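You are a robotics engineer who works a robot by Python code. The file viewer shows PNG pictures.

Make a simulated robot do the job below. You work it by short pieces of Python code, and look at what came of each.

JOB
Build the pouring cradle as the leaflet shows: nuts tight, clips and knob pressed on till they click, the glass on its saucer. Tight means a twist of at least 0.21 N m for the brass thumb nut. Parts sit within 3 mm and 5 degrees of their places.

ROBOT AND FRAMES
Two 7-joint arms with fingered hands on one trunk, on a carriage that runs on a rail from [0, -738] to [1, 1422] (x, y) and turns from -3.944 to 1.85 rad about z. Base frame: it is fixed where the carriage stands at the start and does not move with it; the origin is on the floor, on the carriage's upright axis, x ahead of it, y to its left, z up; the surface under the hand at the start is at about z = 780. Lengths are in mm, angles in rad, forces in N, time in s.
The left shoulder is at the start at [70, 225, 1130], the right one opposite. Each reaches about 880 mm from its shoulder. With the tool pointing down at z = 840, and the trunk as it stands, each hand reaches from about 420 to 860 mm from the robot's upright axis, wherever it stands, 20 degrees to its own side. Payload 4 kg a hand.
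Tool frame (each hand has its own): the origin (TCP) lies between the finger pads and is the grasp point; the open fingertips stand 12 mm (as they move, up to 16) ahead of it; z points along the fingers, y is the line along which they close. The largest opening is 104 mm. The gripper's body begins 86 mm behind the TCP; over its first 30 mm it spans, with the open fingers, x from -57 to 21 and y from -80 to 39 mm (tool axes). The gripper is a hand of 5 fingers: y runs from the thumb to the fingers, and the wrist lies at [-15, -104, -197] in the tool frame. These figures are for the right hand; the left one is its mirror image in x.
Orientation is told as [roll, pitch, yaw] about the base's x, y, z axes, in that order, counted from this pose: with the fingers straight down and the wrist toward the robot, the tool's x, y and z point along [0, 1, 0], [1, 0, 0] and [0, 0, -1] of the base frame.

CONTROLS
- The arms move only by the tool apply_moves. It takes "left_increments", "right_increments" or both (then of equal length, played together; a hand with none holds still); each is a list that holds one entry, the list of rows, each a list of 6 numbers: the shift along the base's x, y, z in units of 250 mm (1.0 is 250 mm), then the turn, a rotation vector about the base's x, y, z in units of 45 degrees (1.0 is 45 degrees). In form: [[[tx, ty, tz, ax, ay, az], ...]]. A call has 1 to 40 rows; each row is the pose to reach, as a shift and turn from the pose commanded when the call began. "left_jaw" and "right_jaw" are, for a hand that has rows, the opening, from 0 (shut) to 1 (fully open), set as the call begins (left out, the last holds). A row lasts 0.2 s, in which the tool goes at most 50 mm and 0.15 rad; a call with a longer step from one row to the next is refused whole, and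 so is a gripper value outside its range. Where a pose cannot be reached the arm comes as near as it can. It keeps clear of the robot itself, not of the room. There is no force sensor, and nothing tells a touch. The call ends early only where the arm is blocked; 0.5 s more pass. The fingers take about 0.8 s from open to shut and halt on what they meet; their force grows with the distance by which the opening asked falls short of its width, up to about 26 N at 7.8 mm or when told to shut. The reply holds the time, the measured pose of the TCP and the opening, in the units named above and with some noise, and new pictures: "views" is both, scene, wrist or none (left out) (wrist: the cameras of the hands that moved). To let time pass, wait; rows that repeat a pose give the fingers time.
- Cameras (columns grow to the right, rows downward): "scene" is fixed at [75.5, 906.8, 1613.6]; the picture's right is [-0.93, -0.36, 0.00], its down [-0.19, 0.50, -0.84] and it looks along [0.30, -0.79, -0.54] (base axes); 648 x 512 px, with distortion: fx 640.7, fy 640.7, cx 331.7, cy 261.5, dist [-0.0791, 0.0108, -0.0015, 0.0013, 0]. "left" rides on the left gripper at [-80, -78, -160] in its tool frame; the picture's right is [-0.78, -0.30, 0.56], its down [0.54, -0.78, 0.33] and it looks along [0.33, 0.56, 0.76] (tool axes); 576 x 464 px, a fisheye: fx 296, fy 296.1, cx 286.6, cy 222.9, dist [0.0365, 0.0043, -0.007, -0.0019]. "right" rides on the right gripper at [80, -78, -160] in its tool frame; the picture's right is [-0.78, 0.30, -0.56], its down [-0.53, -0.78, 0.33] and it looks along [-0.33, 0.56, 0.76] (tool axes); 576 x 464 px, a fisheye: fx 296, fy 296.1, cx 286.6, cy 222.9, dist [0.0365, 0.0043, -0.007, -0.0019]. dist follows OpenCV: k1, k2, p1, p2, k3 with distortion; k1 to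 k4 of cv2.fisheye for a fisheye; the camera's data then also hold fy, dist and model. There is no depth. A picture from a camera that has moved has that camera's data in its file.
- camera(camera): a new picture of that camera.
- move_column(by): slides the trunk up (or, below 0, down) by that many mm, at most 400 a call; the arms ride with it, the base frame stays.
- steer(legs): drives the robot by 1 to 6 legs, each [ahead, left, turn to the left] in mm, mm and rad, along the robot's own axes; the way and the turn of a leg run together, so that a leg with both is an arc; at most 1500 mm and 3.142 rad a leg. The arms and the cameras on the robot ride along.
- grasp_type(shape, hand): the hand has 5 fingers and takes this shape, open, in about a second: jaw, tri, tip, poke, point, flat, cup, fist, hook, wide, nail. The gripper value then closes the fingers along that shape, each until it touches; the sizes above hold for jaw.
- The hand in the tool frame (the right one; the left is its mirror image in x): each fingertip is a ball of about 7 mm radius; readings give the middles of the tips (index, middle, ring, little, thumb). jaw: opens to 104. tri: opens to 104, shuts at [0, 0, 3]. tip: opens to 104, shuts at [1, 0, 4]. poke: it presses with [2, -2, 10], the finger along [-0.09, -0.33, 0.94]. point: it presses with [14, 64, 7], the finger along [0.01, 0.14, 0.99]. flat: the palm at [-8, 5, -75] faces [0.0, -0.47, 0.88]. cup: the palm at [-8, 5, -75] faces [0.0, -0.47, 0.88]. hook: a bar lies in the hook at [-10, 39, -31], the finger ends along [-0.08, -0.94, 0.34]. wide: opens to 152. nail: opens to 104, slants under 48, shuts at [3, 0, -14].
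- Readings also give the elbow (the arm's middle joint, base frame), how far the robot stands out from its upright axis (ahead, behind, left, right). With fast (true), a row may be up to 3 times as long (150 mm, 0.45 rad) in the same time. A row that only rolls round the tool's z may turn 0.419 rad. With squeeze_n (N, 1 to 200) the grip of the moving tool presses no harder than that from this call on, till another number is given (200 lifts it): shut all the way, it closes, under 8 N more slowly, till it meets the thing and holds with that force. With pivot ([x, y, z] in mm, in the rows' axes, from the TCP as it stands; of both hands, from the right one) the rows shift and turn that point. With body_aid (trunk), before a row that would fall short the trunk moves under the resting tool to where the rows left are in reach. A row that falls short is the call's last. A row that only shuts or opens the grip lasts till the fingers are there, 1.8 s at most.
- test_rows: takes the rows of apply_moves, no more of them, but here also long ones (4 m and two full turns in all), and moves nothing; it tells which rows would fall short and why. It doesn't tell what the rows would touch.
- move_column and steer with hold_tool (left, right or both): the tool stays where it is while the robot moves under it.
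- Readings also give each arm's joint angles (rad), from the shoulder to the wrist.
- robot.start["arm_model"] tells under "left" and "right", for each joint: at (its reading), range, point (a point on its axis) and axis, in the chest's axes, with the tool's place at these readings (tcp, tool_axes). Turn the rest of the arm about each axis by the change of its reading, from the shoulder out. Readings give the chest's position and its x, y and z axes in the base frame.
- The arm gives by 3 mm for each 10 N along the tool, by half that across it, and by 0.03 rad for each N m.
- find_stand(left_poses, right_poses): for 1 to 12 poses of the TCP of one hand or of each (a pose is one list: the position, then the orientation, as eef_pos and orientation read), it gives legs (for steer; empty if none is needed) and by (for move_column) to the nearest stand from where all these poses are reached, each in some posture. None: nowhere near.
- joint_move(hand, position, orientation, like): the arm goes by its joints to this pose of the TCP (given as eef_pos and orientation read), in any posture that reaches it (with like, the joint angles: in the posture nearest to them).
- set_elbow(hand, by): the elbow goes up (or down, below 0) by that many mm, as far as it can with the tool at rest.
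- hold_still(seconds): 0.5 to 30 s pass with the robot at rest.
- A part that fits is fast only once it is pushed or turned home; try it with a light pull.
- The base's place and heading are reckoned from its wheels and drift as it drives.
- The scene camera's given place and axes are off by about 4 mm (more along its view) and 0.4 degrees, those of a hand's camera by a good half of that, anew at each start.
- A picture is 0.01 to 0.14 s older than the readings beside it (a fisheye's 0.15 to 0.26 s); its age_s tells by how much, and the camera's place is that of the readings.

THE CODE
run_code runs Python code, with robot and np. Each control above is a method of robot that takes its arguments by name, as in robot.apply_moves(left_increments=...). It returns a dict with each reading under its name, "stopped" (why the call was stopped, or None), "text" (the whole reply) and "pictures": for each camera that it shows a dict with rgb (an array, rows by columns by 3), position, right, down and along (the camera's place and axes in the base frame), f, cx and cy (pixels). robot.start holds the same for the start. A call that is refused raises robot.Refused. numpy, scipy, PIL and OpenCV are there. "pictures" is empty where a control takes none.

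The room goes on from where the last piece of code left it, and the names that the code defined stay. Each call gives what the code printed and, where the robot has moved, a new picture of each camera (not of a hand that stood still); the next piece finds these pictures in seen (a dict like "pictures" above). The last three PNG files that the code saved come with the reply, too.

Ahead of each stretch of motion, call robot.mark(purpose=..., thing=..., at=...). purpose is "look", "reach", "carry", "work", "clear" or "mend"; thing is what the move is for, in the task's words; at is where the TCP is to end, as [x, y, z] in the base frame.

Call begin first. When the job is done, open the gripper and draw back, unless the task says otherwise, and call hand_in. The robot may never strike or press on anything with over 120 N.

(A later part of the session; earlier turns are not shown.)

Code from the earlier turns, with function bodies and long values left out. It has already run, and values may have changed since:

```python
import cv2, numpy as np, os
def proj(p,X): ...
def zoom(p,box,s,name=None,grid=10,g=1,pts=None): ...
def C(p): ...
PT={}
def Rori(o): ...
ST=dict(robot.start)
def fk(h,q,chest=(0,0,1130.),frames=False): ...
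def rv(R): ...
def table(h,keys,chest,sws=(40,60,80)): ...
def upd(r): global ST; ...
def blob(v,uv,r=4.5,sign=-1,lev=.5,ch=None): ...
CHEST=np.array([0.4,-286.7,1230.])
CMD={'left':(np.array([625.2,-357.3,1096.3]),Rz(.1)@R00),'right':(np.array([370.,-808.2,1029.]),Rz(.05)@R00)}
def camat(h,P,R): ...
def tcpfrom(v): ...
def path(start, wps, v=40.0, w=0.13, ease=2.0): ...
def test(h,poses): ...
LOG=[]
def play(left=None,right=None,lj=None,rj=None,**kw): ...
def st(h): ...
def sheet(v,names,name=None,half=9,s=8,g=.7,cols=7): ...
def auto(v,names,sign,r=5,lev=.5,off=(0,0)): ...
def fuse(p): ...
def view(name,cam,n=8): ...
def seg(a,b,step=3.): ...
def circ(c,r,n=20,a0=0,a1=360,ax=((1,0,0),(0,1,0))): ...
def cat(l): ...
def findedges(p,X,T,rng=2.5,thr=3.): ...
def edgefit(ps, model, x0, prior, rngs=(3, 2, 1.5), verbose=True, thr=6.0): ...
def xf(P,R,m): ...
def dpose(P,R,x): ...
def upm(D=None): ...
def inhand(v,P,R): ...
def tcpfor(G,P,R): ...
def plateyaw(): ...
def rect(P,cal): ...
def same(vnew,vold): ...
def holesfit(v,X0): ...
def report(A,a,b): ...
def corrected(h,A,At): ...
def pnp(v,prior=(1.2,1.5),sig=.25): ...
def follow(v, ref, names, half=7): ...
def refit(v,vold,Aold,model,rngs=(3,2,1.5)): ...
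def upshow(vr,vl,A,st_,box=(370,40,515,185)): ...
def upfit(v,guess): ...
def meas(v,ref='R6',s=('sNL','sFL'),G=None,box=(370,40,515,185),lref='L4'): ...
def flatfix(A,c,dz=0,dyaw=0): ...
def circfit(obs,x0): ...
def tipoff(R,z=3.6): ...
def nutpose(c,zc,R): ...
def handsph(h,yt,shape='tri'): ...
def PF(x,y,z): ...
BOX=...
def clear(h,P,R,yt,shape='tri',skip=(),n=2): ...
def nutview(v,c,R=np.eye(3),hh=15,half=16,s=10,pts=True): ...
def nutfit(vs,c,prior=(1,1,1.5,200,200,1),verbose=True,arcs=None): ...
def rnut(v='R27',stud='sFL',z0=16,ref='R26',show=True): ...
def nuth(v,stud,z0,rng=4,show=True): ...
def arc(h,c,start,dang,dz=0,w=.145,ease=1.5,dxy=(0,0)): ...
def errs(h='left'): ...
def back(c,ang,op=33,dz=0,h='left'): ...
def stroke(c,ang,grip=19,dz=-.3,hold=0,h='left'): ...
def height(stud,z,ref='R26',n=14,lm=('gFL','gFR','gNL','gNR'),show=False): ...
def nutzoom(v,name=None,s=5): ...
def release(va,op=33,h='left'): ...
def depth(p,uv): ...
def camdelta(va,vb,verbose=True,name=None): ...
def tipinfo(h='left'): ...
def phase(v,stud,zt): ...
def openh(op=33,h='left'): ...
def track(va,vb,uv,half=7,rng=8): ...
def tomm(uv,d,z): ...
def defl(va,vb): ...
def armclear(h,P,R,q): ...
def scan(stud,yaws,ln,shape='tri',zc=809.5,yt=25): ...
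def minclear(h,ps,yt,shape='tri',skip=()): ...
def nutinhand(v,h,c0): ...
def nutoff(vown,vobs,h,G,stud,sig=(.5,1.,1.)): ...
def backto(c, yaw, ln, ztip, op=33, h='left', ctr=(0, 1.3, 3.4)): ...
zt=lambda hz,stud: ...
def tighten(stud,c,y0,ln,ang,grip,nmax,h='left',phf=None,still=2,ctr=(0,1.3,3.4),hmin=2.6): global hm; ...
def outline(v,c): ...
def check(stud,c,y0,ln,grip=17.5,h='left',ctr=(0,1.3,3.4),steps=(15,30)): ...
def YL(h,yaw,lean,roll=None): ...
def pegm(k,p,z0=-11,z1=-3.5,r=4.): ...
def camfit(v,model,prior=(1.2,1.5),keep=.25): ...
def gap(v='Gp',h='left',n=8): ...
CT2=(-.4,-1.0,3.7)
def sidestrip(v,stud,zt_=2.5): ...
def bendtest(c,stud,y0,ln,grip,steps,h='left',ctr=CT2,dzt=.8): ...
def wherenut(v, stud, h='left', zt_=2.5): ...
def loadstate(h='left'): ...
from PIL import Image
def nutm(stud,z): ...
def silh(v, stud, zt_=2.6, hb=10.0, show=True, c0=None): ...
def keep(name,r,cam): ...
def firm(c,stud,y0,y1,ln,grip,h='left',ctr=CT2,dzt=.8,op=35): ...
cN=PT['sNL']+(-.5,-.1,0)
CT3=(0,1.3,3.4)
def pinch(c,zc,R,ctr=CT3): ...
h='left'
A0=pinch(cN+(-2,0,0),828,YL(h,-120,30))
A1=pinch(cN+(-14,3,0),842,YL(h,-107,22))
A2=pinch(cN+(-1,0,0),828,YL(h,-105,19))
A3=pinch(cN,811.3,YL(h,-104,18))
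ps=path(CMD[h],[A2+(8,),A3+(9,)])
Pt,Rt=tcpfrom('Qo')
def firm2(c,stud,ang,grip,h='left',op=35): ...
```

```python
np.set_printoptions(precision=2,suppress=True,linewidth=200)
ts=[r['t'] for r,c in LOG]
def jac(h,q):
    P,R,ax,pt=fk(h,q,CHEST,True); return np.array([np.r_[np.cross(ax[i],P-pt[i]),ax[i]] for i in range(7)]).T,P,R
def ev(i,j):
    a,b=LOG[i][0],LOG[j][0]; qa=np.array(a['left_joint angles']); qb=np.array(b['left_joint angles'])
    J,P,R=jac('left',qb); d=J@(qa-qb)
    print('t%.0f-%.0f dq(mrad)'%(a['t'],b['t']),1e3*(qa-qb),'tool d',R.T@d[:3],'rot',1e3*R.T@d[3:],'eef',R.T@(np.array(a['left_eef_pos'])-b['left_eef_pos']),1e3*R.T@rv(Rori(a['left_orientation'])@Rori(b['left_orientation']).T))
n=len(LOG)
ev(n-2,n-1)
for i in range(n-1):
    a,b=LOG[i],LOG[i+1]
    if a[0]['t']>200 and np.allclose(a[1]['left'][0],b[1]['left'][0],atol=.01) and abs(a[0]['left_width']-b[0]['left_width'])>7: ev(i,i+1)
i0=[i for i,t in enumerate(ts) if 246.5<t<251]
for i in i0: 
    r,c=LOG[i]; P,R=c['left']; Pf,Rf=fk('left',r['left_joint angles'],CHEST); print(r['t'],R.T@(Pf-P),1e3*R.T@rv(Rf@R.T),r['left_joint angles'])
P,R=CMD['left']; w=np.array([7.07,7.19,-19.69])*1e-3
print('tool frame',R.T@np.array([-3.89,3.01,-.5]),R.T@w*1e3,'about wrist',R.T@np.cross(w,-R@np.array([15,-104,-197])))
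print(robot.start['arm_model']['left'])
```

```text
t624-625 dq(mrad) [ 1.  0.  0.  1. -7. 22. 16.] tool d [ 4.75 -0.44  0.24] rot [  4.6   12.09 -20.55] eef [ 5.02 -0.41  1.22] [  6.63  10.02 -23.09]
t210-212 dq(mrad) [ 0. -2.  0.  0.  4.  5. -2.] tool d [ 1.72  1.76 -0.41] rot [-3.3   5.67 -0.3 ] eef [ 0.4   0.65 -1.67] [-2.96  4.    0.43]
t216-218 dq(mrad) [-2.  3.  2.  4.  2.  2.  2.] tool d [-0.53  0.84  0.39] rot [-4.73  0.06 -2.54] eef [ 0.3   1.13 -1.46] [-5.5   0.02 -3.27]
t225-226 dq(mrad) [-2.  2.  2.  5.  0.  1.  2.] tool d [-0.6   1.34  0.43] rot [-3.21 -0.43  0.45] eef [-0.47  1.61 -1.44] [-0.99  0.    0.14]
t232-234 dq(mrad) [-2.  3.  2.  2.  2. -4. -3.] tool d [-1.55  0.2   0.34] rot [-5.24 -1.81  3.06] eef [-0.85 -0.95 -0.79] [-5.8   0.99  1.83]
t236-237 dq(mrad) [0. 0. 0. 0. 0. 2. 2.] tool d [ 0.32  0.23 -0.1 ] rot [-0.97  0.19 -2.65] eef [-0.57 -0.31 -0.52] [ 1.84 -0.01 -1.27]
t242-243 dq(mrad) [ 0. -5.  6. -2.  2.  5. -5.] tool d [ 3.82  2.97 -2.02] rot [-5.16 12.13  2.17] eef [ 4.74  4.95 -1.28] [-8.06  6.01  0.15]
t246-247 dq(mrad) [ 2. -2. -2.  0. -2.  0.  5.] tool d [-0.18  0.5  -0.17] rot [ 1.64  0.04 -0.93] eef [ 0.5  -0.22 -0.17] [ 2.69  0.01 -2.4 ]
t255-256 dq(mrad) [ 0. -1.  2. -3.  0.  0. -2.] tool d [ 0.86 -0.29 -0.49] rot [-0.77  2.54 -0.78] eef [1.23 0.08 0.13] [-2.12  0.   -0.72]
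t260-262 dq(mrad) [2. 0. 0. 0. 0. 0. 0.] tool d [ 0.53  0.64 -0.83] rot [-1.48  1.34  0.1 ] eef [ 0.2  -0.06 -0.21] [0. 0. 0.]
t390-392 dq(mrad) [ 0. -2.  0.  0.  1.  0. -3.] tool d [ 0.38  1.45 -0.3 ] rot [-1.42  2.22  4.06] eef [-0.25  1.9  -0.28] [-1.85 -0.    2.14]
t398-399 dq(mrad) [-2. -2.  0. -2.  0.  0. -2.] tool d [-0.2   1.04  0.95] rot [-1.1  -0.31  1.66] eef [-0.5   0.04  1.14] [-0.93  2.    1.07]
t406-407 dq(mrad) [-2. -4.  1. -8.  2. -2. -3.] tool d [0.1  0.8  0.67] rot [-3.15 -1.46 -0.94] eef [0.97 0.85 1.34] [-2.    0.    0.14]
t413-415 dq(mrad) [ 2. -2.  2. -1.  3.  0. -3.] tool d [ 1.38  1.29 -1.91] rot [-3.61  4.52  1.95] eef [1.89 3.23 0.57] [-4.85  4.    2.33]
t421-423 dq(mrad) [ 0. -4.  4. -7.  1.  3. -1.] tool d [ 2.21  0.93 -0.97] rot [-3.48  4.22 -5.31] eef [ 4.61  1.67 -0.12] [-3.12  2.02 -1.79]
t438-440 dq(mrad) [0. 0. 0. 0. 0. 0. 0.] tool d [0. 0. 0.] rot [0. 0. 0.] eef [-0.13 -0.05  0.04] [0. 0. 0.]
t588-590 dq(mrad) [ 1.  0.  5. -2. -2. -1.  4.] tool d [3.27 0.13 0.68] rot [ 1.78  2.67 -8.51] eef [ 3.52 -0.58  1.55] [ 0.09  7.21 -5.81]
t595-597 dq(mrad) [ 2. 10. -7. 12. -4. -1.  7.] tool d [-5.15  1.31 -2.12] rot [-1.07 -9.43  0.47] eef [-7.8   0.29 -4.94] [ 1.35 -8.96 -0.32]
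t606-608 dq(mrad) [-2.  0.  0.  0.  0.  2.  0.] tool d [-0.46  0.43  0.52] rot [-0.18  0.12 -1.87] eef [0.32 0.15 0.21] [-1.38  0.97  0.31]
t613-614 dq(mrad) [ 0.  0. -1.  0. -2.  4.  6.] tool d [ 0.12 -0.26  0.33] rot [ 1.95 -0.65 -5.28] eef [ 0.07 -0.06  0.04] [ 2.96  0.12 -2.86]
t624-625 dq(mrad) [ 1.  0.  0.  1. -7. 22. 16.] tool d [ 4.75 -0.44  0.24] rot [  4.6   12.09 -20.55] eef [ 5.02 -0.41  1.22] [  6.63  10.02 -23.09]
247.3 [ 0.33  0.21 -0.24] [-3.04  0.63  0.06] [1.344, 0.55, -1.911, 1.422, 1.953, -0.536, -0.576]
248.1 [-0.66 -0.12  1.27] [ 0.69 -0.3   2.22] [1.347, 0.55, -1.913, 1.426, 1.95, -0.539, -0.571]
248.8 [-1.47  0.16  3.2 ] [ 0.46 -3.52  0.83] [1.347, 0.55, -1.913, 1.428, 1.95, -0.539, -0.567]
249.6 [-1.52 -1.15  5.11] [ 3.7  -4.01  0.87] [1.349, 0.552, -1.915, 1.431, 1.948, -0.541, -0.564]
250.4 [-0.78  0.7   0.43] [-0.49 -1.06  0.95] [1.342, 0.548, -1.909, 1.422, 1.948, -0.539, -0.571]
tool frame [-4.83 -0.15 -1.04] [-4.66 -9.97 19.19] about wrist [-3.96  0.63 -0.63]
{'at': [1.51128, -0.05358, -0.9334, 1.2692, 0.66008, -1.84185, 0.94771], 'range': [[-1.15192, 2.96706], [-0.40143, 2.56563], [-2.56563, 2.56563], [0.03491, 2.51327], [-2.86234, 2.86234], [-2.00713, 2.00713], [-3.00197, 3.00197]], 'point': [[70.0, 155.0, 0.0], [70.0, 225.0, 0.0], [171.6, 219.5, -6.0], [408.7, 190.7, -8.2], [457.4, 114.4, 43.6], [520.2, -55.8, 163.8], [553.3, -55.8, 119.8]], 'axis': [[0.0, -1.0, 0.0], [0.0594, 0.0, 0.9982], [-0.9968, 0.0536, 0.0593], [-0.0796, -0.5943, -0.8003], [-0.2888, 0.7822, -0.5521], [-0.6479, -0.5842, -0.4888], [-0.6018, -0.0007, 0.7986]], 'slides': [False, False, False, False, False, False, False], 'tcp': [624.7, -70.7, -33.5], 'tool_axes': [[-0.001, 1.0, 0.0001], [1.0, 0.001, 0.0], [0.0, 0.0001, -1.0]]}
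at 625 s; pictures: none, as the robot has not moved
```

```python
h='left'
BOX['nNL']=((-52,62,808.5),(14,14,7.5))
cF=PT['sFL']+(.2,-.1,0)
wps=[pinch(cN+(-2,3,0),830,YL(h,-118,19))+(14,),pinch(cN+(10,50,0),838,YL(h,-106,12))+(26,),pinch(cF+(-40,62,0),840,YL(h,-100,4))+(30,),pinch(cF+(3,22,0),836,YL(h,-98,0))+(28,),pinch(cF,828,YL(h,-98,0))+(18,),pinch(cF,811.3,YL(h,-98,0))+(9,)]
ps=path(CMD[h],wps)
for p in ps: print(p[0].round(0),clear(h,*p,25,'tri',skip=('sNL','sFL'),n=3))
print(test(h,ps))
```

```text
[ 440. -236.  818.] 0.6:nNL/thumb 5.9:footL/idx 7.7:colL/palm
[ 439. -232.  827.] 1.4:nNL/idx 9.8:colL/curl 13.6:footL/idx
[ 442. -219.  835.] 2.6:colL/curl 6.2:nNL/idx 21.5:footL/idx
[ 450. -198.  839.] -7.9:colL/curl 11.5:nNL/idx 26.6:footL/idx
[ 467. -182.  842.] -7.9:colL/curl 21.0:nNL/idx 33.3:footL/idx
[ 492. -175.  843.] -3.4:colL/mid 34.6:nNL/idx 36.5:footL/mid
[ 515. -181.  842.] -4.2:colL/mid 20.9:nFL/mid 33.3:footL/mid
[ 534. -197.  840.] -2.1:colL/idx 14.0:nFL/mid 29.1:footL/idx
[ 544. -214.  837.] 8.2:colL/idx 10.3:nFL/idx 25.8:footL/idx
[ 546. -226.  831.] 4.7:nFL/idx 11.4:colL/palm 19.9:footL/idx
[ 545. -231.  823.] 1.3:nFL/idx 11.6:colL/palm 13.2:footL/idx
[ 545. -231.  817.] 0.5:nFL/idx 7.5:footL/idx 11.6:colL/palm
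[ 545. -231.  815.] 0.5:nFL/idx 5.4:footL/idx 11.6:colL/palm
every row is in reach
at 625 s; pictures: scene
```

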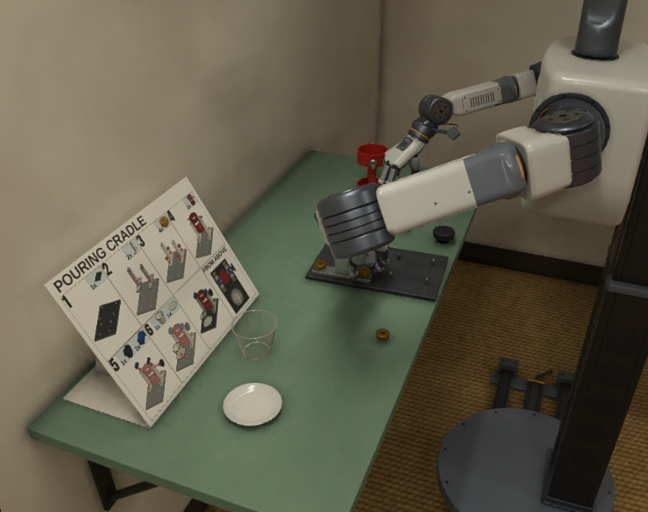

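```python
wps=[pinch(cN+(-2,1,0),830,YL(h,-120,19))+(14,),pinch(cN+(-8,50,0),840,YL(h,-110,17))+(30,),pinch(cN+(15,84,0),842,YL(h,-104,10))+(38,),pinch(cF+(-25,80,0),842,YL(h,-100,3))+(38,),pinch(cF+(10,40,0),838,YL(h,-98,0))+(34,),pinch(cF+(1,0,0),832,YL(h,-98,0))+(24,),pinch(cF,811.3,YL(h,-98,0))+(9,)]
ps=path(CMD[h],wps)
sk=('sNL','sFL','nNL','nFL','footL')
for p in ps: print(p[0].round(0),clear(h,*p,25,'tri',skip=sk,n=2))
m=minclear(h,ps,25,'tri',skip=sk); print(m,test(h,ps))
if float(m.split(':')[0])>6:
    robot.mark(purpose='reach',thing='brass thumb nut',at=ps[-1][0].round(0).tolist())
    play(left=ps+[ps[-1]]); view('Qo',h,16); silh('Qo','sFL'); phase('Qo','sFL',2.6); print(loadstate(h))
    zoom(C('Qo'),(240,205,360,335),6,'a.png',g=.55,grid=20,pts=circ(PT['sFL']+(0,0,2.6),13.5,36)[0])
    Pt,Rt=tcpfrom('Qo'); print(Pt-CMD[h][0])
```

```text
[ 440. -236.  818.] 7.5:colL/palm 12.4:plate/idx
[ 439. -233.  827.] 11.3:colL/curl 21.3:plate/idx
[ 436. -217.  836.] 10.4:colL/curl 30.6:plate/idx
[ 437. -191.  842.] 9.5:colL/curl 36.2:plate/idx
[ 450. -166.  844.] 9.0:colL/curl 44.5:plate/idx
[ 477. -154.  845.] 20.0:colL/mid 50.5:plate/mid
[ 510. -156.  845.] 14.6:colL/mid 47.9:plate/mid
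[ 537. -171.  843.] 14.6:colL/idx 41.0:plate/mid
[ 549. -194.  841.] 14.1:colL/idx 37.5:plate/idx
[ 549. -216.  837.] 13.3:colL/idx 34.1:plate/idx
[ 546. -228.  831.] 12.9:colL/palm 28.3:plate/idx
[ 545. -231.  823.] 12.1:colL/palm 20.3:plate/idx
[ 545. -231.  817.] 11.8:colL/palm 14.0:plate/idx
[ 545. -231.  815.] 11.6:colL/palm 11.6:plate/idx
7.5:colL/palm every row is in reach
Qo phase 23.2 amp 0.14 n 164 rms 0.06 x [ 0.  -0.7  0.2 -0.1  0.7]
Qo phase 22.5 amp 0.12 n 61; hand x -0.4 y 1.0 z -0.5 | index [-9.4, 24.5, 4.7] thumb [0.0, -25.7, 2.7] w 34.6
[-1.23 -0.74 -0.03]
at 628 s; pictures: scene, left, a.png
```

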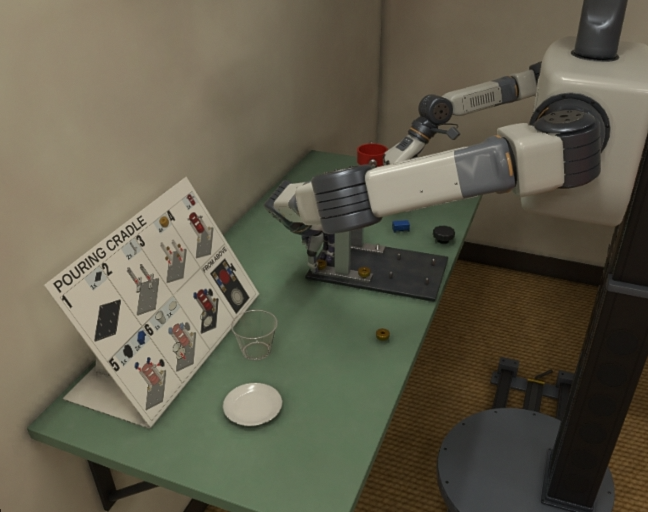

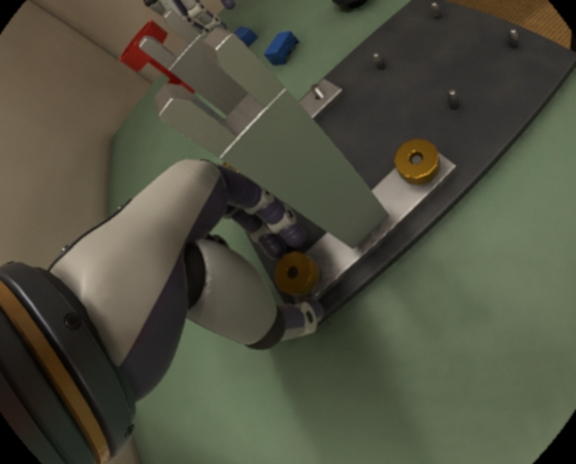

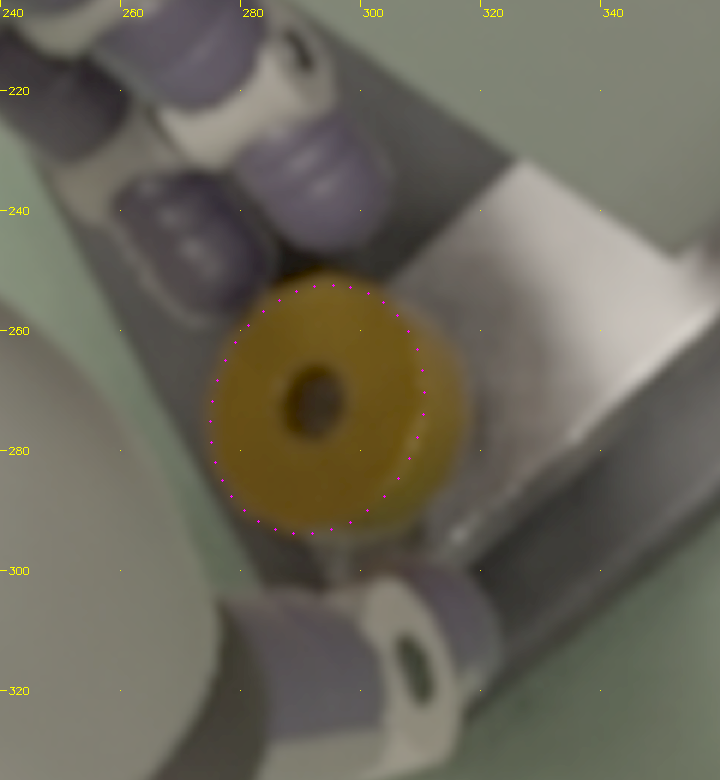

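```python
robot.mark(purpose='work',thing='brass thumb nut',at=[545,-231,815])
x=firm2(cF,'sFL',20,16.3); phase('Qo','sFL',2.6); R=CMD[h][1]; print('tool',R.T@x[:3],R.T@x[3:])
```

```text
hand x 0.1 y 0.3 z -1.0 | index [-8.8, 18.2, 4.6] thumb [-1.2, -18.0, 3.0] w 19.6 [9.1, 15.8, 4.3]
hand moved [-0.3   1.15 -0.08] turned mrad [ 1.61  0.71 -1.66] sd [0.09 0.16 0.08] n 118 med 0.11
Qo phase 22.9 amp 0.12 n 153 rms 0.05 x [-0.  -0.4  0.5  0.1 -0.2]
Qo phase 22.5 amp 0.12 n 64; tool [-0.8  -0.87  0.08] [ 1.08 -1.38  1.66]
at 632 s; pictures: scene, left, a.png
```

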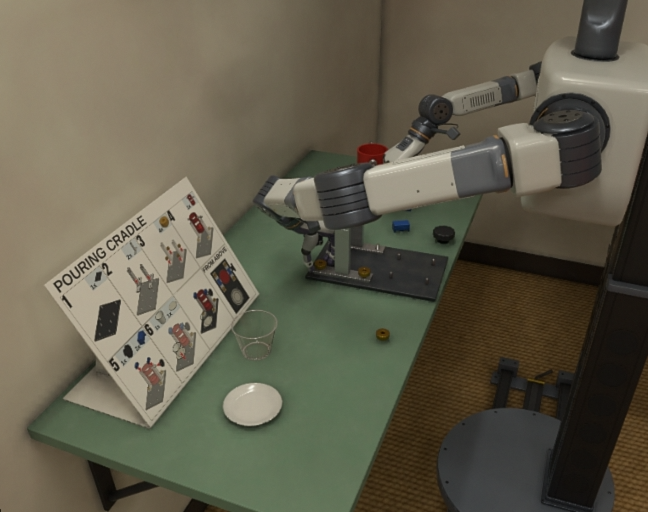

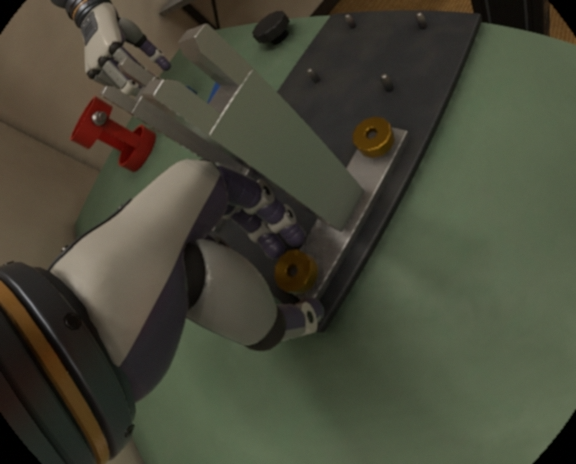

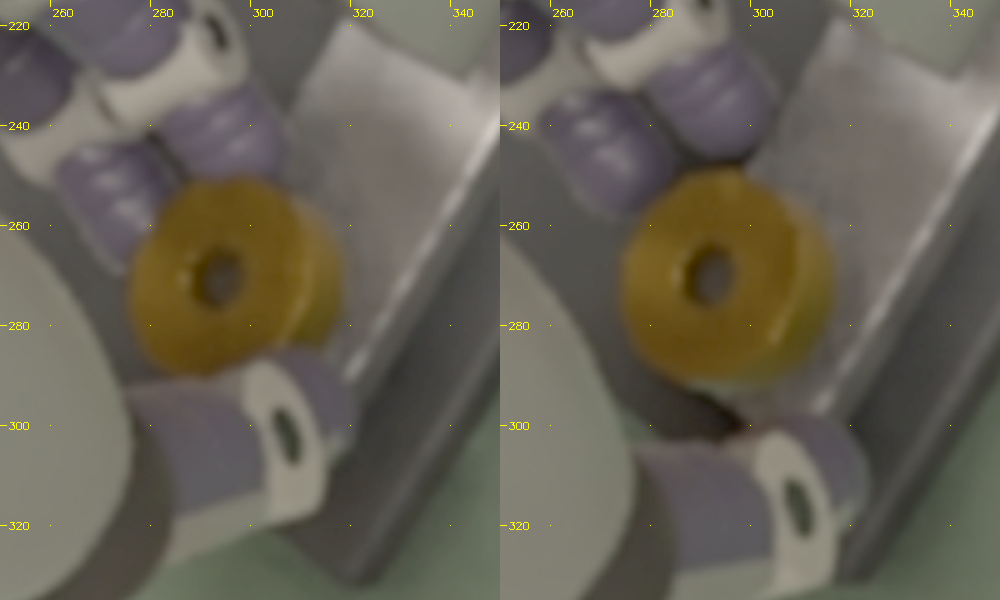

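```python
backto(cF+(.3,.3,0),-98,0,811.3,op=35,ctr=CT3,h=h)
play(left=[CMD[h]],lj=0); print(loadstate(h),ST['left_fingertips'][1]); view('Q0',h,10)
ps=arc(h,cF,CMD[h],-16,ease=1)
r=play(left=ps,views='wrist'); keep('Qi',r,h); print(loadstate(h),ST['left_fingertips'][1],errs(h))
view('Qg',h,12); silh('Qg','sFL'); camdelta('Qi','Qg')
Image.fromarray(np.hstack([zoom(C(v),(250,215,350,335),4,g=.55,grid=20) for v in ('Q0','Qi','Qg')])).save('a.png')
```

```text
hand x -0.4 y 1.2 z -0.4 | index [-9.2, 17.0, 4.0] thumb [0.3, -17.3, 3.3] w 20.2 [8.7, 17.0, 3.5]
hand x 0.6 y 1.6 z -0.6 | index [-10.2, 16.8, 3.5] thumb [-4.0, -17.2, 2.9] w 17.3 [8.1, 15.7, 3.3] (array([-0.16, -1.73, -0.62]), np.float64(2.677841476947667), np.float64(0.9995603219060121))
Qg phase 21.9 amp 0.12 n 142 rms 0.06 x [-0.8 -0.9  0.3 -0.   0.1]
hand moved [-0.01 -0.   -0.  ] turned mrad [ 0.01  0.06 -0.02] sd [0.07 0.11 0.06] n 113 med 0.03
at 636 s; pictures: scene, left, a.png
```

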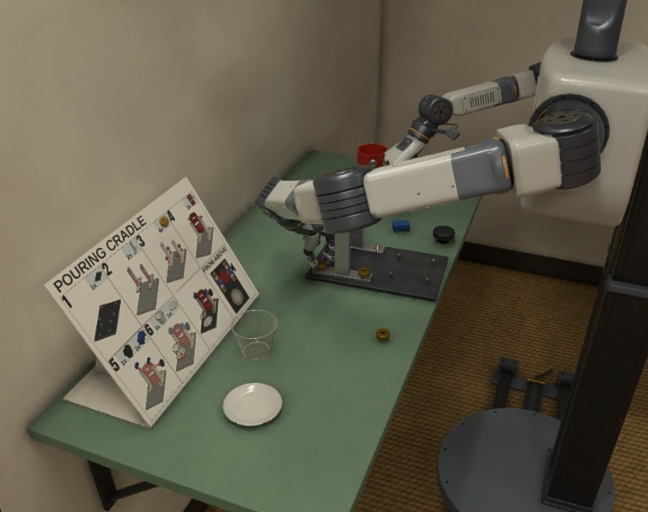

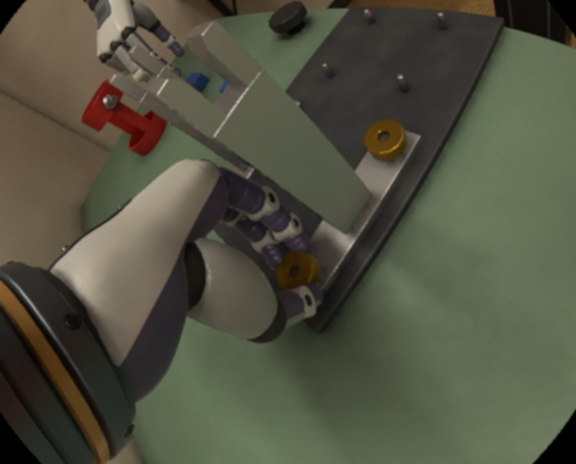

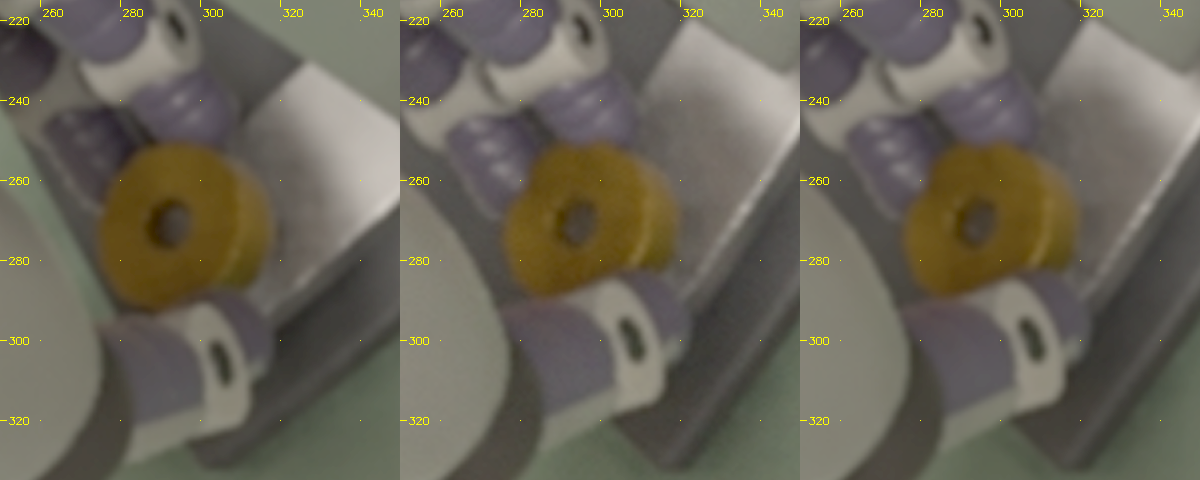

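```python
openh(35,h); view('Qo',h,20); x=camdelta('Qg','Qo'); R=CMD[h][1]; print('tool',R.T@x[:3],R.T@x[3:]); silh('Qo','sFL'); print(loadstate(h))
n=len(LOG); ev(n-2,n-1)
```

```text
hand moved [-1.31  0.56  0.31] turned mrad [ 0.69  3.39 -3.57] sd [0.12 0.32 0.11] n 113 med 0.18
tool [-1.43  0.02 -0.31] [-0.75 -3.37  3.57]
Qo phase 21.3 amp 0.10 n 135 rms 0.04 x [-0.1 -0.4  0.2 -0.1  0.5]
hand x -1.1 y 0.7 z -0.2 | index [-8.9, 25.5, 3.6] thumb [0.0, -26.1, 2.4] w 36.8
t636-637 dq(mrad) [-2. -2.  2. -3.  0.  0. -2.] tool d [0.64 0.67 0.39] rot [-1.38  1.25  0.33] eef [2.76 1.29 0.51] [-1.    1.01 -1.  ]
at 637 s; pictures: scene, left
```

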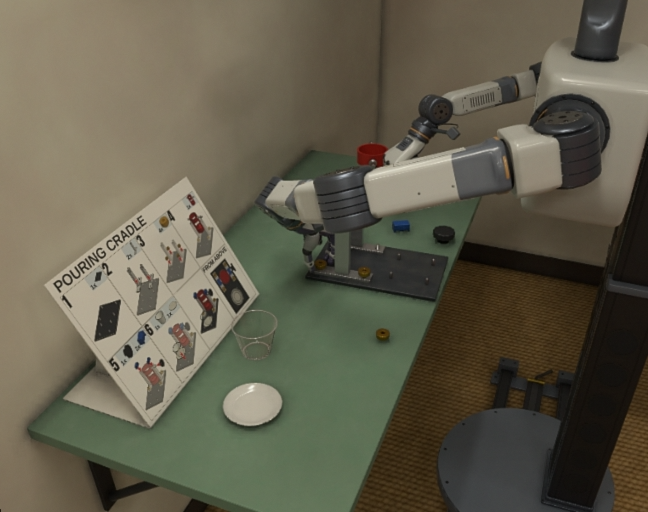

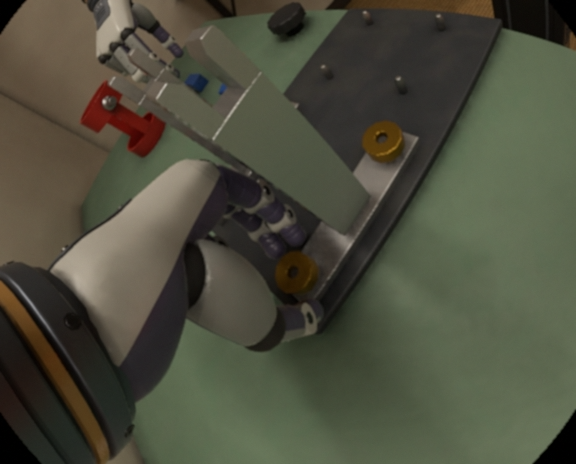

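```python
def firm3(c,stud,y0,ang,ln=0,bias=2.5,zc=811.3,h='left',op=35,swing=True):
    sg=1 if h=='left' else -1
    if swing: backto(c,y0,ln,zc,op=op,ctr=(-bias,1.3,3.4),h=h)
    play(**{h:[CMD[h]],h[0]+'j':0}); print(loadstate(h),ST[h+'_fingertips'][1])
    ps=arc(h,c,CMD[h],-ang,ease=1); play(**{h:ps}); print(loadstate(h),ST[h+'_fingertips'][1],errs(h))
    view('Qg',h,12); openh(op,h); view('Qo',h,20); x=camdelta('Qg','Qo'); R=CMD[h][1]; print('tool',R.T@x[:3],R.T@x[3:]); silh('Qo',stud)
    box=(250,215,350,335) if h=='left' else (225,218,325,338)
    Image.fromarray(np.hstack([zoom(C(v),box,5,g=.55,grid=20) for v in ('Qg','Qo')])).save('a.png'); return x
x=firm3(cF+(.3,.6,0),'sFL',-94,26,op=38)
n=len(LOG); ev(n-2,n-1)
```

```text
hand x 0.5 y 1.2 z -1.4 | index [-9.5, 17.9, 4.4] thumb [0.6, -15.4, 2.9] w 16.9 [8.3, 13.5, 3.2]
hand x 1.7 y 1.2 z -2.3 | index [-11.1, 19.7, 4.4] thumb [-5.0, -15.2, 2.5] w 16.0 [9.6, 10.8, 2.5] (array([ 0.88, -1.92, -2.33]), np.float64(8.39609889522882), np.float64(6.623095956648221))
hand moved [-2.4   1.49  0.47] turned mrad [  0.91   0.75 -10.3 ] sd [0.13 0.3  0.1 ] n 119 med 0.22
tool [-2.83 -0.09 -0.47] [ 0.41 -1.1  10.3 ]
Qo phase 22.6 amp 0.10 n 154 rms 0.04 x [-0.  -0.6  0.5  0.1 -0.6]
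t642-644 dq(mrad) [-2. -2.  1. -5.  1.  5.  4.] tool d [ 1.54 -0.03  0.79] rot [-0.5   0.8  -9.49] eef [2.   1.26 1.91] [-0.97  1.01 -8.  ]
at 644 s; pictures: scene, left, a.png
```

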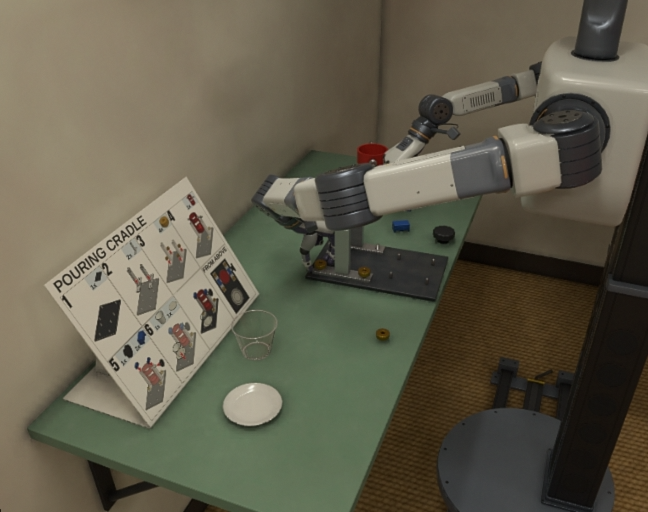

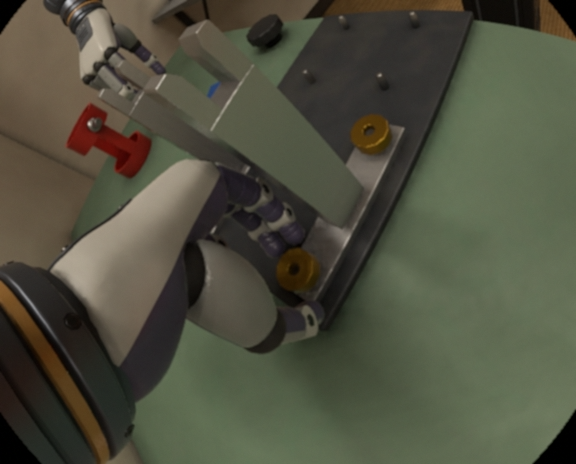

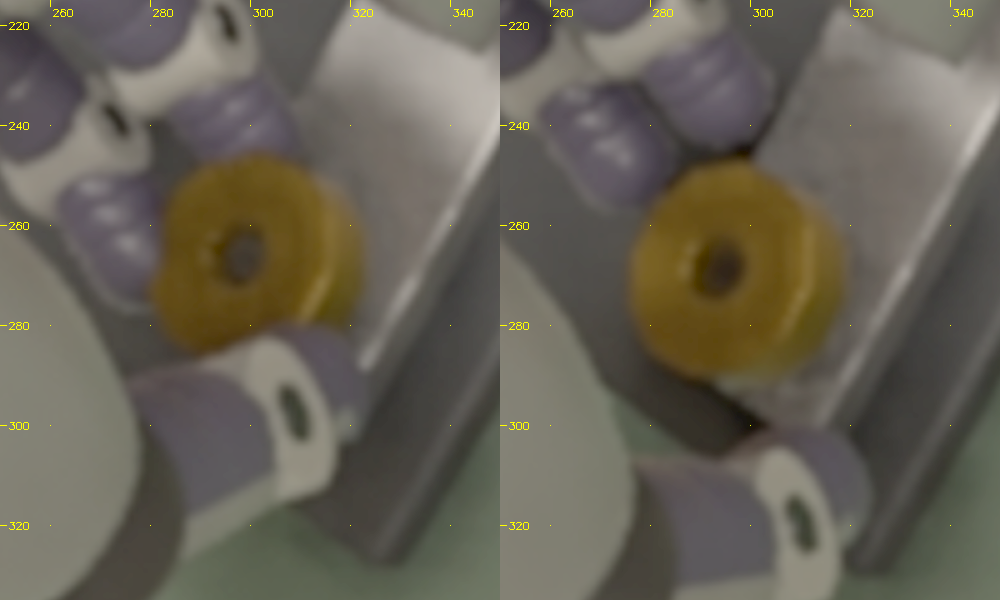

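```python
cR_=PT['sFR']+(.5,.4,0); CB=(-2.5,1.3,3.4)
wps=[pinch(cF+(2,0,0),832,YL(h,-116,0),CB)+(14,),pinch((cF+cR_)/2+(8,0,0),838,YL(h,-104,0),CB)+(36,),pinch(cR_+(1,0,0),832,YL(h,-94,0),CB)+(32,),pinch(cR_,811.3,YL(h,-94,0),CB)+(9,)]
ps=path(CMD[h],wps); sk=('sFR','sFL','nFR','nFL','footL','footR')
for p in ps: print(p[0].round(0),clear(h,*p,27,'tri',skip=sk,n=2),clear(h,*p,27,'tri',skip=[k for k in BOX if k[0]!='n'],n=1))
m=minclear(h,ps+arc(h,cR_,ps[-1],-26),27,'tri',skip=sk); print(m,test(h,ps))
if float(m.split(':')[0])>6:
    robot.mark(purpose='reach',thing='brass thumb nut',at=ps[-1][0].round(0).tolist())
    play(left=ps+[ps[-1]]); view('Qo',h,16); silh('Qo','sFR'); print(loadstate(h))
    zoom(C('Qo'),(240,205,360,335),6,'a.png',g=.55,grid=20,pts=circ(PT['sFR']+(0,0,2.6),13.5,36)[0])
```

```text
[ 548. -232.  818.] 5.9:colL/idx 15.1:plate/idx -1.1:nFL/idx
[ 549. -234.  827.] 8.7:colL/palm 24.0:plate/idx 3.4:nFL/idx
[ 552. -249.  836.] 20.1:colL/palm 32.6:plate/idx 10.2:nFL/thumb
[ 556. -278.  839.] 33.7:colR/mid 35.5:colL/palm 15.0:nFL/thumb
[ 558. -309.  839.] 16.3:colR/idx 36.3:plate/idx 13.2:nFR/mid
[ 557. -337.  837.] 14.4:colR/idx 33.4:plate/idx 9.9:nFR/idx
[ 556. -352.  831.] 16.1:colR/palm 27.8:plate/idx 6.8:nFR/idx
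[ 555. -354.  823.] 15.7:colR/palm 20.0:plate/idx 4.0:nFR/idx
[ 555. -354.  817.] 13.9:plate/idx 15.4:colR/palm 3.4:nFR/idx
[ 555. -354.  815.] 11.6:plate/idx 15.3:colR/palm 3.4:nFR/idx
5.5:colR/idx every row is in reach
at 644 s; pictures: scene
```

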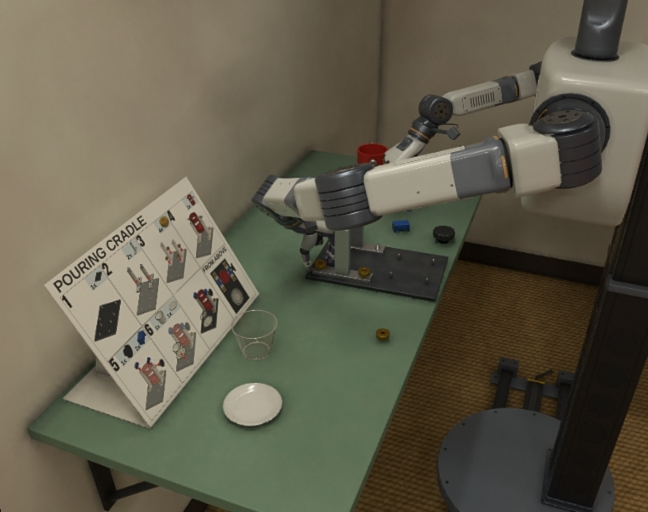

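```python
robot.mark(purpose='reach',thing='brass thumb nut',at=ps[-1][0].round(0).tolist())
play(left=ps+[ps[-1]]); view('Q0',h,16); silh('Q0','sFR'); print(loadstate(h),ST['left_elbow'])
p=C('Q0'); u=blob('Q0',proj(p,PT['sFR']+(0,0,2.6)),9,-1); print('hole px',u)
if np.linalg.norm(u-(295.5,269))<4:
    robot.mark(purpose='work',thing='brass thumb nut',at=ps[-1][0].round(0).tolist())
    x=firm3(cR_,'sFR',-94,26,op=38,swing=False)
else: zoom(C('Q0'),(240,205,360,335),6,'a.png',g=.55,grid=20,pts=circ(PT['sFR']+(0,0,2.6),13.5,36)[0])
```

```text
Q0 phase 7.4 amp 0.10 n 117 rms 0.05 x [-1.5 -0.3 -0.2 -0.   0.2]
hand x -1.3 y 0.0 z -0.4 | index [-9.0, 26.7, 4.3] thumb [0.2, -26.1, 2.9] w 39.4 [400.0, -22.4, 1150.2]
hole px [296.09 268.59]
hand x -1.7 y 0.1 z -0.4 | index [-8.4, 19.0, 2.9] thumb [0.2, -16.5, 3.1] w 19.8 [9.3, 16.0, 3.1]
hand x 2.3 y 6.4 z 0.8 | index [-9.0, 13.2, 3.5] thumb [9.5, 5.4, -5.1] w 12.4 [9.3, 9.0, 1.2] (array([-1.2 , -6.68,  0.82]), np.float64(5.427044845870625), np.float64(3.7762898646017016))
hand moved [-4.67  3.62  0.88] turned mrad [  8.15   6.02 -11.87] sd [0.18 0.35 0.14] n 120 med 0.50
tool [-5.86 -0.8  -0.88] [ 4.05 -9.29 11.87]
Qo phase 8.9 amp 0.05 n 117 rms 0.08 x [ 0.7 -1.1  0.4 -0.1  1.2]
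at 651 s; pictures: scene, left, a.png
```

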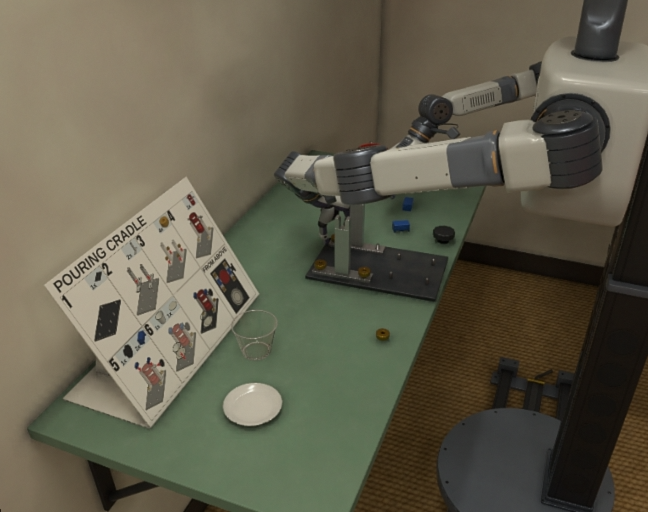

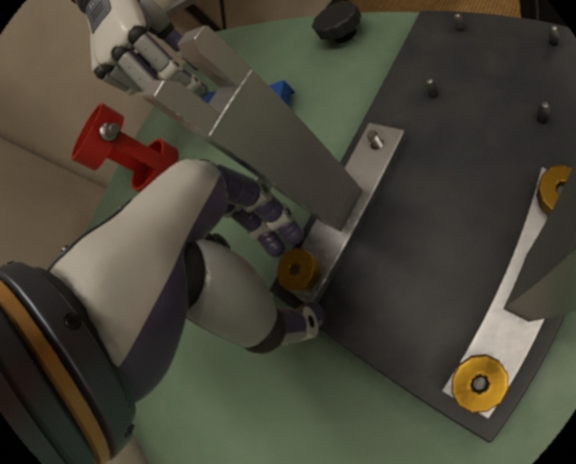

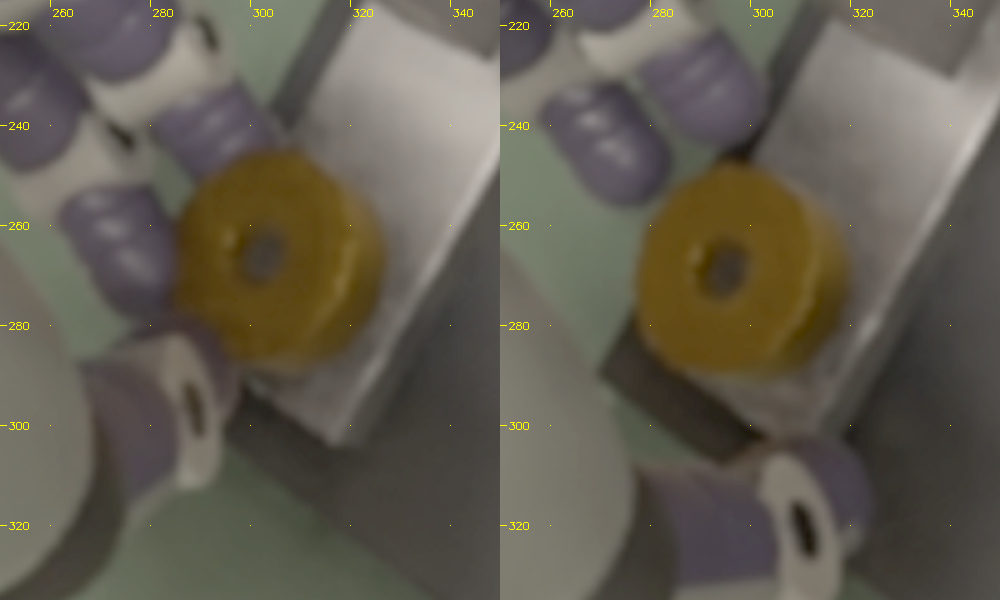

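```python
robot.mark(purpose='work',thing='brass thumb nut',at=[555,-354,815])
x=firm3(cR_,'sFR',-80,24,bias=2.0,op=38)
n=len(LOG); ev(n-2,n-1)
```

```text
hand x 0.5 y 0.6 z -1.4 | index [-9.2, 17.1, 4.8] thumb [1.1, -17.5, 1.9] w 19.6 [9.0, 14.9, 3.8]
hand x 2.2 y -0.4 z -2.6 | index [-9.4, 18.8, 4.1] thumb [-4.0, -16.0, 2.0] w 17.7 [9.7, 12.2, 3.0] (array([ 2.22, -0.12, -2.64]), np.float64(5.140917788747636), np.float64(2.2370005543974014))
hand moved [-2.11  0.1  -0.44] turned mrad [  0.3    4.77 -12.75] sd [0.16 0.17 0.13] n 116 med 0.19
tool [-2.07  0.41  0.44] [-0.87 -4.7  12.75]
Qo phase 7.0 amp 0.10 n 125 rms 0.07 x [-0.1 -0.4  0.2 -0.   0.3]
t656-657 dq(mrad) [ 0.  0.  3. -4.  0.  3.  0.] tool d [ 2.45 -0.39 -0.89] rot [-2.16  4.16 -6.18] eef [ 2.74 -1.    1.5 ] [-0.98  4.   -5.  ]
at 657 s; pictures: scene, left, a.png
```

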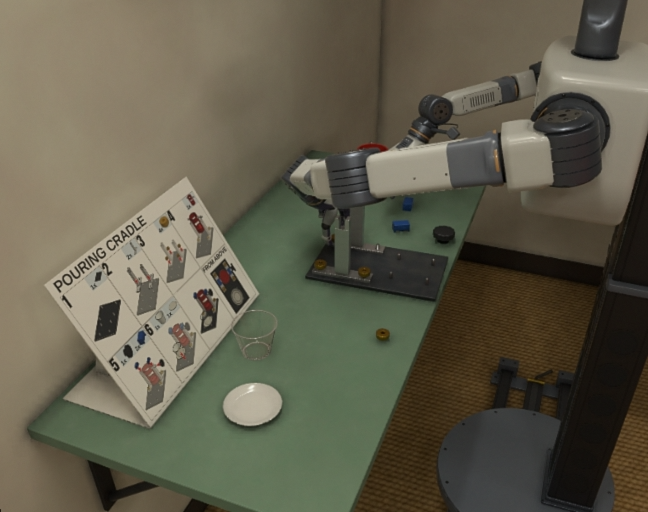

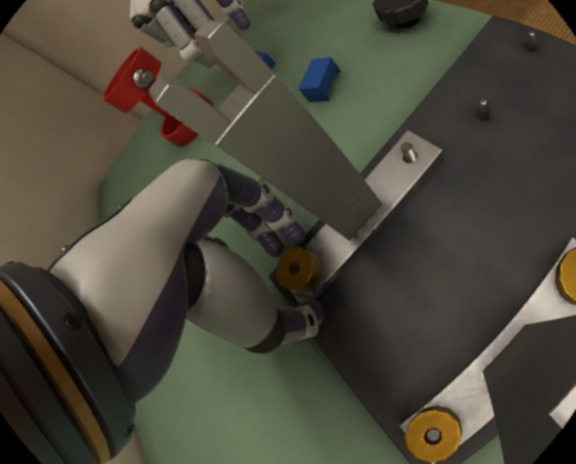

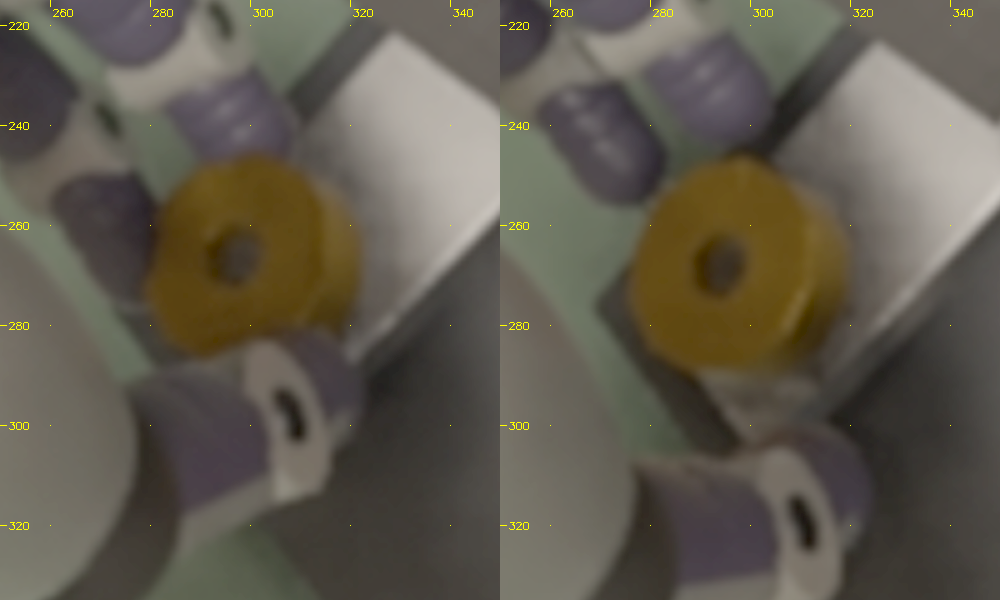

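```python
for r,c in LOG:
    if 423<r['t']<470:
        P,R=c['left']; yaw=np.degrees(np.arctan2(R[1,1],R[0,1]))
        print('t%.0f'%r['t'],P.round(1),'ctr',(P+R@np.array(CT2)).round(1),'yaw %.0f lean %.0f w %.1f'%(yaw,np.degrees(np.arcsin(R[2,0])),r['left_width']),r['left_shape'],r['left_elbow'])
scan('sNR',(-40,-50,-60,-70,-85,-100,-115,-125),32,'tip',zc=814,yt=25)
scan('sNR',(-60,-70,-85,-100,-115),24,'tip',zc=814,yt=25)
print(PT['n3'],PT['n4'],PT['sNL'])
for y in (50,60,70,85,100,120,140,150,160):
    P,R=nutpose(PT['sNR'],812,YL('right',y,32)); print(y,clear('right',P,R,25,'tip',skip=('sNR',),n=3))
table('right',[(str(y),*nutpose(PT['sNR'],812,YL('right',y,32))) for y in (50,65,90,120,150)],CHEST,sws=(40,60,80))
```

```text
t427 [399.7  34.1 838.9] ctr [400.6  35.7 835.5] yaw -62 lean 32 w 33.7 tri [100.7, 276.0, 1204.6]
t437 [407.7  34.1 807.9] ctr [408.6  35.7 804.5] yaw -62 lean 32 w 40.6 tip [33.8, 250.7, 1102.5]
t438 [408.   32.2 795.4] ctr [409.   33.7 792. ] yaw -62 lean 32 w 41.9 tip [28.7, 247.4, 1093.7]
t440 [408.   32.2 795.4] ctr [409.   33.7 792. ] yaw -62 lean 32 w 23.5 tip [28.7, 247.4, 1093.7]
t443 [ 439.9 -239.3  830.6] ctr [ 440.9 -237.7  827.2] yaw -62 lean 32 w 24.0 tip [106.8, 47.2, 908.3]
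t445 [ 439.5 -239.9  820.1] ctr [ 440.5 -238.3  816.7] yaw -62 lean 32 w 24.1 tip [103.2, 47.0, 907.7]
t448 [ 439.  -237.6  819.3] ctr [ 440.6 -238.5  815.9] yaw -148 lean 32 w 22.4 tip [256.0, 125.2, 1015.9]
t452 [ 439.3 -239.8  819.7] ctr [ 440.3 -238.3  816.3] yaw -62 lean 32 w 35.7 tip [111.5, 59.3, 912.9]
t456 [ 438.7 -237.4  819.4] ctr [ 440.3 -238.3  816. ] yaw -148 lean 32 w 23.3 tip [259.5, 128.9, 1021.1]
t460 [ 439.3 -239.8  819.4] ctr [ 440.3 -238.3  816. ] yaw -62 lean 32 w 36.8 tip [117.8, 66.6, 920.0]
t463 [ 438.7 -237.4  819.1] ctr [ 440.3 -238.3  815.7] yaw -148 lean 32 w 21.3 tip [267.5, 131.9, 1030.7]
t467 [ 439.3 -239.8  819.1] ctr [ 440.3 -238.3  815.7] yaw -62 lean 32 w 35.1 tip [124.1, 68.9, 920.8]
sNR 32 -40 -6.5:colR/curl 6.5:footR/thumb 14.1:plate/thumb | margin 0.46 elbow bend 1.77 arm 110
sNR 32 -50 -0.5:colR/curl 7.0:footR/thumb 14.1:plate/thumb | margin 0.58 elbow bend 1.83 arm 123
sNR 32 -60 4.0:colR/curl 7.9:footR/thumb 14.1:plate/thumb | margin 0.64 elbow bend 1.87 arm 124
sNR 32 -70 8.2:colR/curl 8.8:footR/thumb 14.1:plate/thumb | margin 0.61 elbow bend 1.90 arm 117
sNR 32 -85 9.5:footR/thumb 12.7:colR/curl 14.1:plate/thumb | margin 0.61 elbow bend 1.90 arm 96
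sNR 32 -100 9.1:footR/idx 14.1:plate/thumb 15.1:colR/curl | margin 0.65 elbow bend 1.86 arm 66
sNR 32 -115 7.7:footR/idx 14.1:plate/thumb 18.1:colR/curl | margin 0.73 elbow bend 1.78 arm 36
sNR 32 -125 0.5:colL/wrist 6.8:footR/idx 14.1:plate/thumb | margin 0.80 elbow bend 1.71 arm 18
sNR 24 -60 -4.1:colR/curl 8.0:footR/thumb 14.2:plate/thumb | margin 0.64 elbow bend 1.88 arm 110
sNR 24 -70 0.0:colR/curl 8.9:footR/thumb 14.2:plate/thumb | margin 0.63 elbow bend 1.89 arm 100
sNR 24 -85 4.8:colR/curl 9.5:footR/thumb 14.2:plate/thumb | margin 0.65 elbow bend 1.87 arm 76
sNR 24 -100 7.7:colR/curl 9.2:footR/thumb 14.2:plate/thumb | margin 0.71 elbow bend 1.81 arm 50
sNR 24 -115 7.9:footR/idx 9.3:colL/wrist 12.1:colR/curl | margin 0.80 elbow bend 1.72 arm 26
[409.34  34.95 796.09] [343.2  -64.69 796.06] [ 440.9  -237.9   813.49]
50 -4.5:colR/curl 4.6:footR/thumb 12.1:plate/thumb
60 1.0:colR/curl 5.5:footR/thumb 12.1:plate/thumb
70 5.6:colR/curl 6.7:footR/thumb 12.1:plate/thumb
85 7.8:footR/thumb 11.2:colR/curl 12.1:plate/thumb
100 7.8:footR/idx 12.1:plate/thumb 14.2:colR/curl
120 6.1:footR/idx 12.1:plate/thumb 17.7:colR/curl
140 4.4:footR/thumb 12.1:plate/thumb 13.3:colR/thumb
150 4.1:footR/thumb 9.4:colR/thumb 12.1:plate/thumb
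160 4.1:footR/thumb 6.3:colR/thumb 12.1:plate/thumb
     50  |  0.3  0.5 -1.0  2.1 -0.1 -1.2  0.1 z938 m0.4 |  0.6  0.6 -1.4  2.1 -0.1 -1.2  0.5 z995 m0.4 |  1.0  0.6 -1.8  2.1 -0.0 -1.3  0.8 z1065 m0.4
     65  |  0.2  0.6 -0.9  2.1  0.1 -1.0 -0.2 z943 m0.4 |  0.5  0.7 -1.2  2.1  0.1 -1.0  0.1 z992 m0.4 |  0.9  0.8 -1.7  2.1 -0.0 -1.0  0.5 z1062 m0.4
     90  |  0.1  0.6 -0.6  2.1  0.7 -0.9 -1.0 z938 m0.5 |  0.4  0.8 -1.0  2.1  0.7 -0.7 -0.7 z996 m0.5 |  0.7  0.9 -1.4  2.1  0.5 -0.6 -0.3 z1057 m0.5
    120  |  0.2  0.5 -0.5  1.9  1.3 -1.2 -1.7 z943 m0.7 |  0.4  0.7 -0.8  1.9  1.4 -1.0 -1.7 z993 m0.7 |  0.8  0.9 -1.3  1.9  1.6 -0.7 -1.6 z1064 m0.7
    150  |  0.4  0.5 -0.6  1.6  1.5 -1.6 -2.2 z955 m0.4 |  0.6  0.6 -1.0  1.6  1.7 -1.3 -2.2 z1010 m0.7 |  0.9  0.7 -1.4  1.6  2.0 -1.1 -2.2 z1067 m0.8
at 657 s; pictures: none, as the robot has not moved
```

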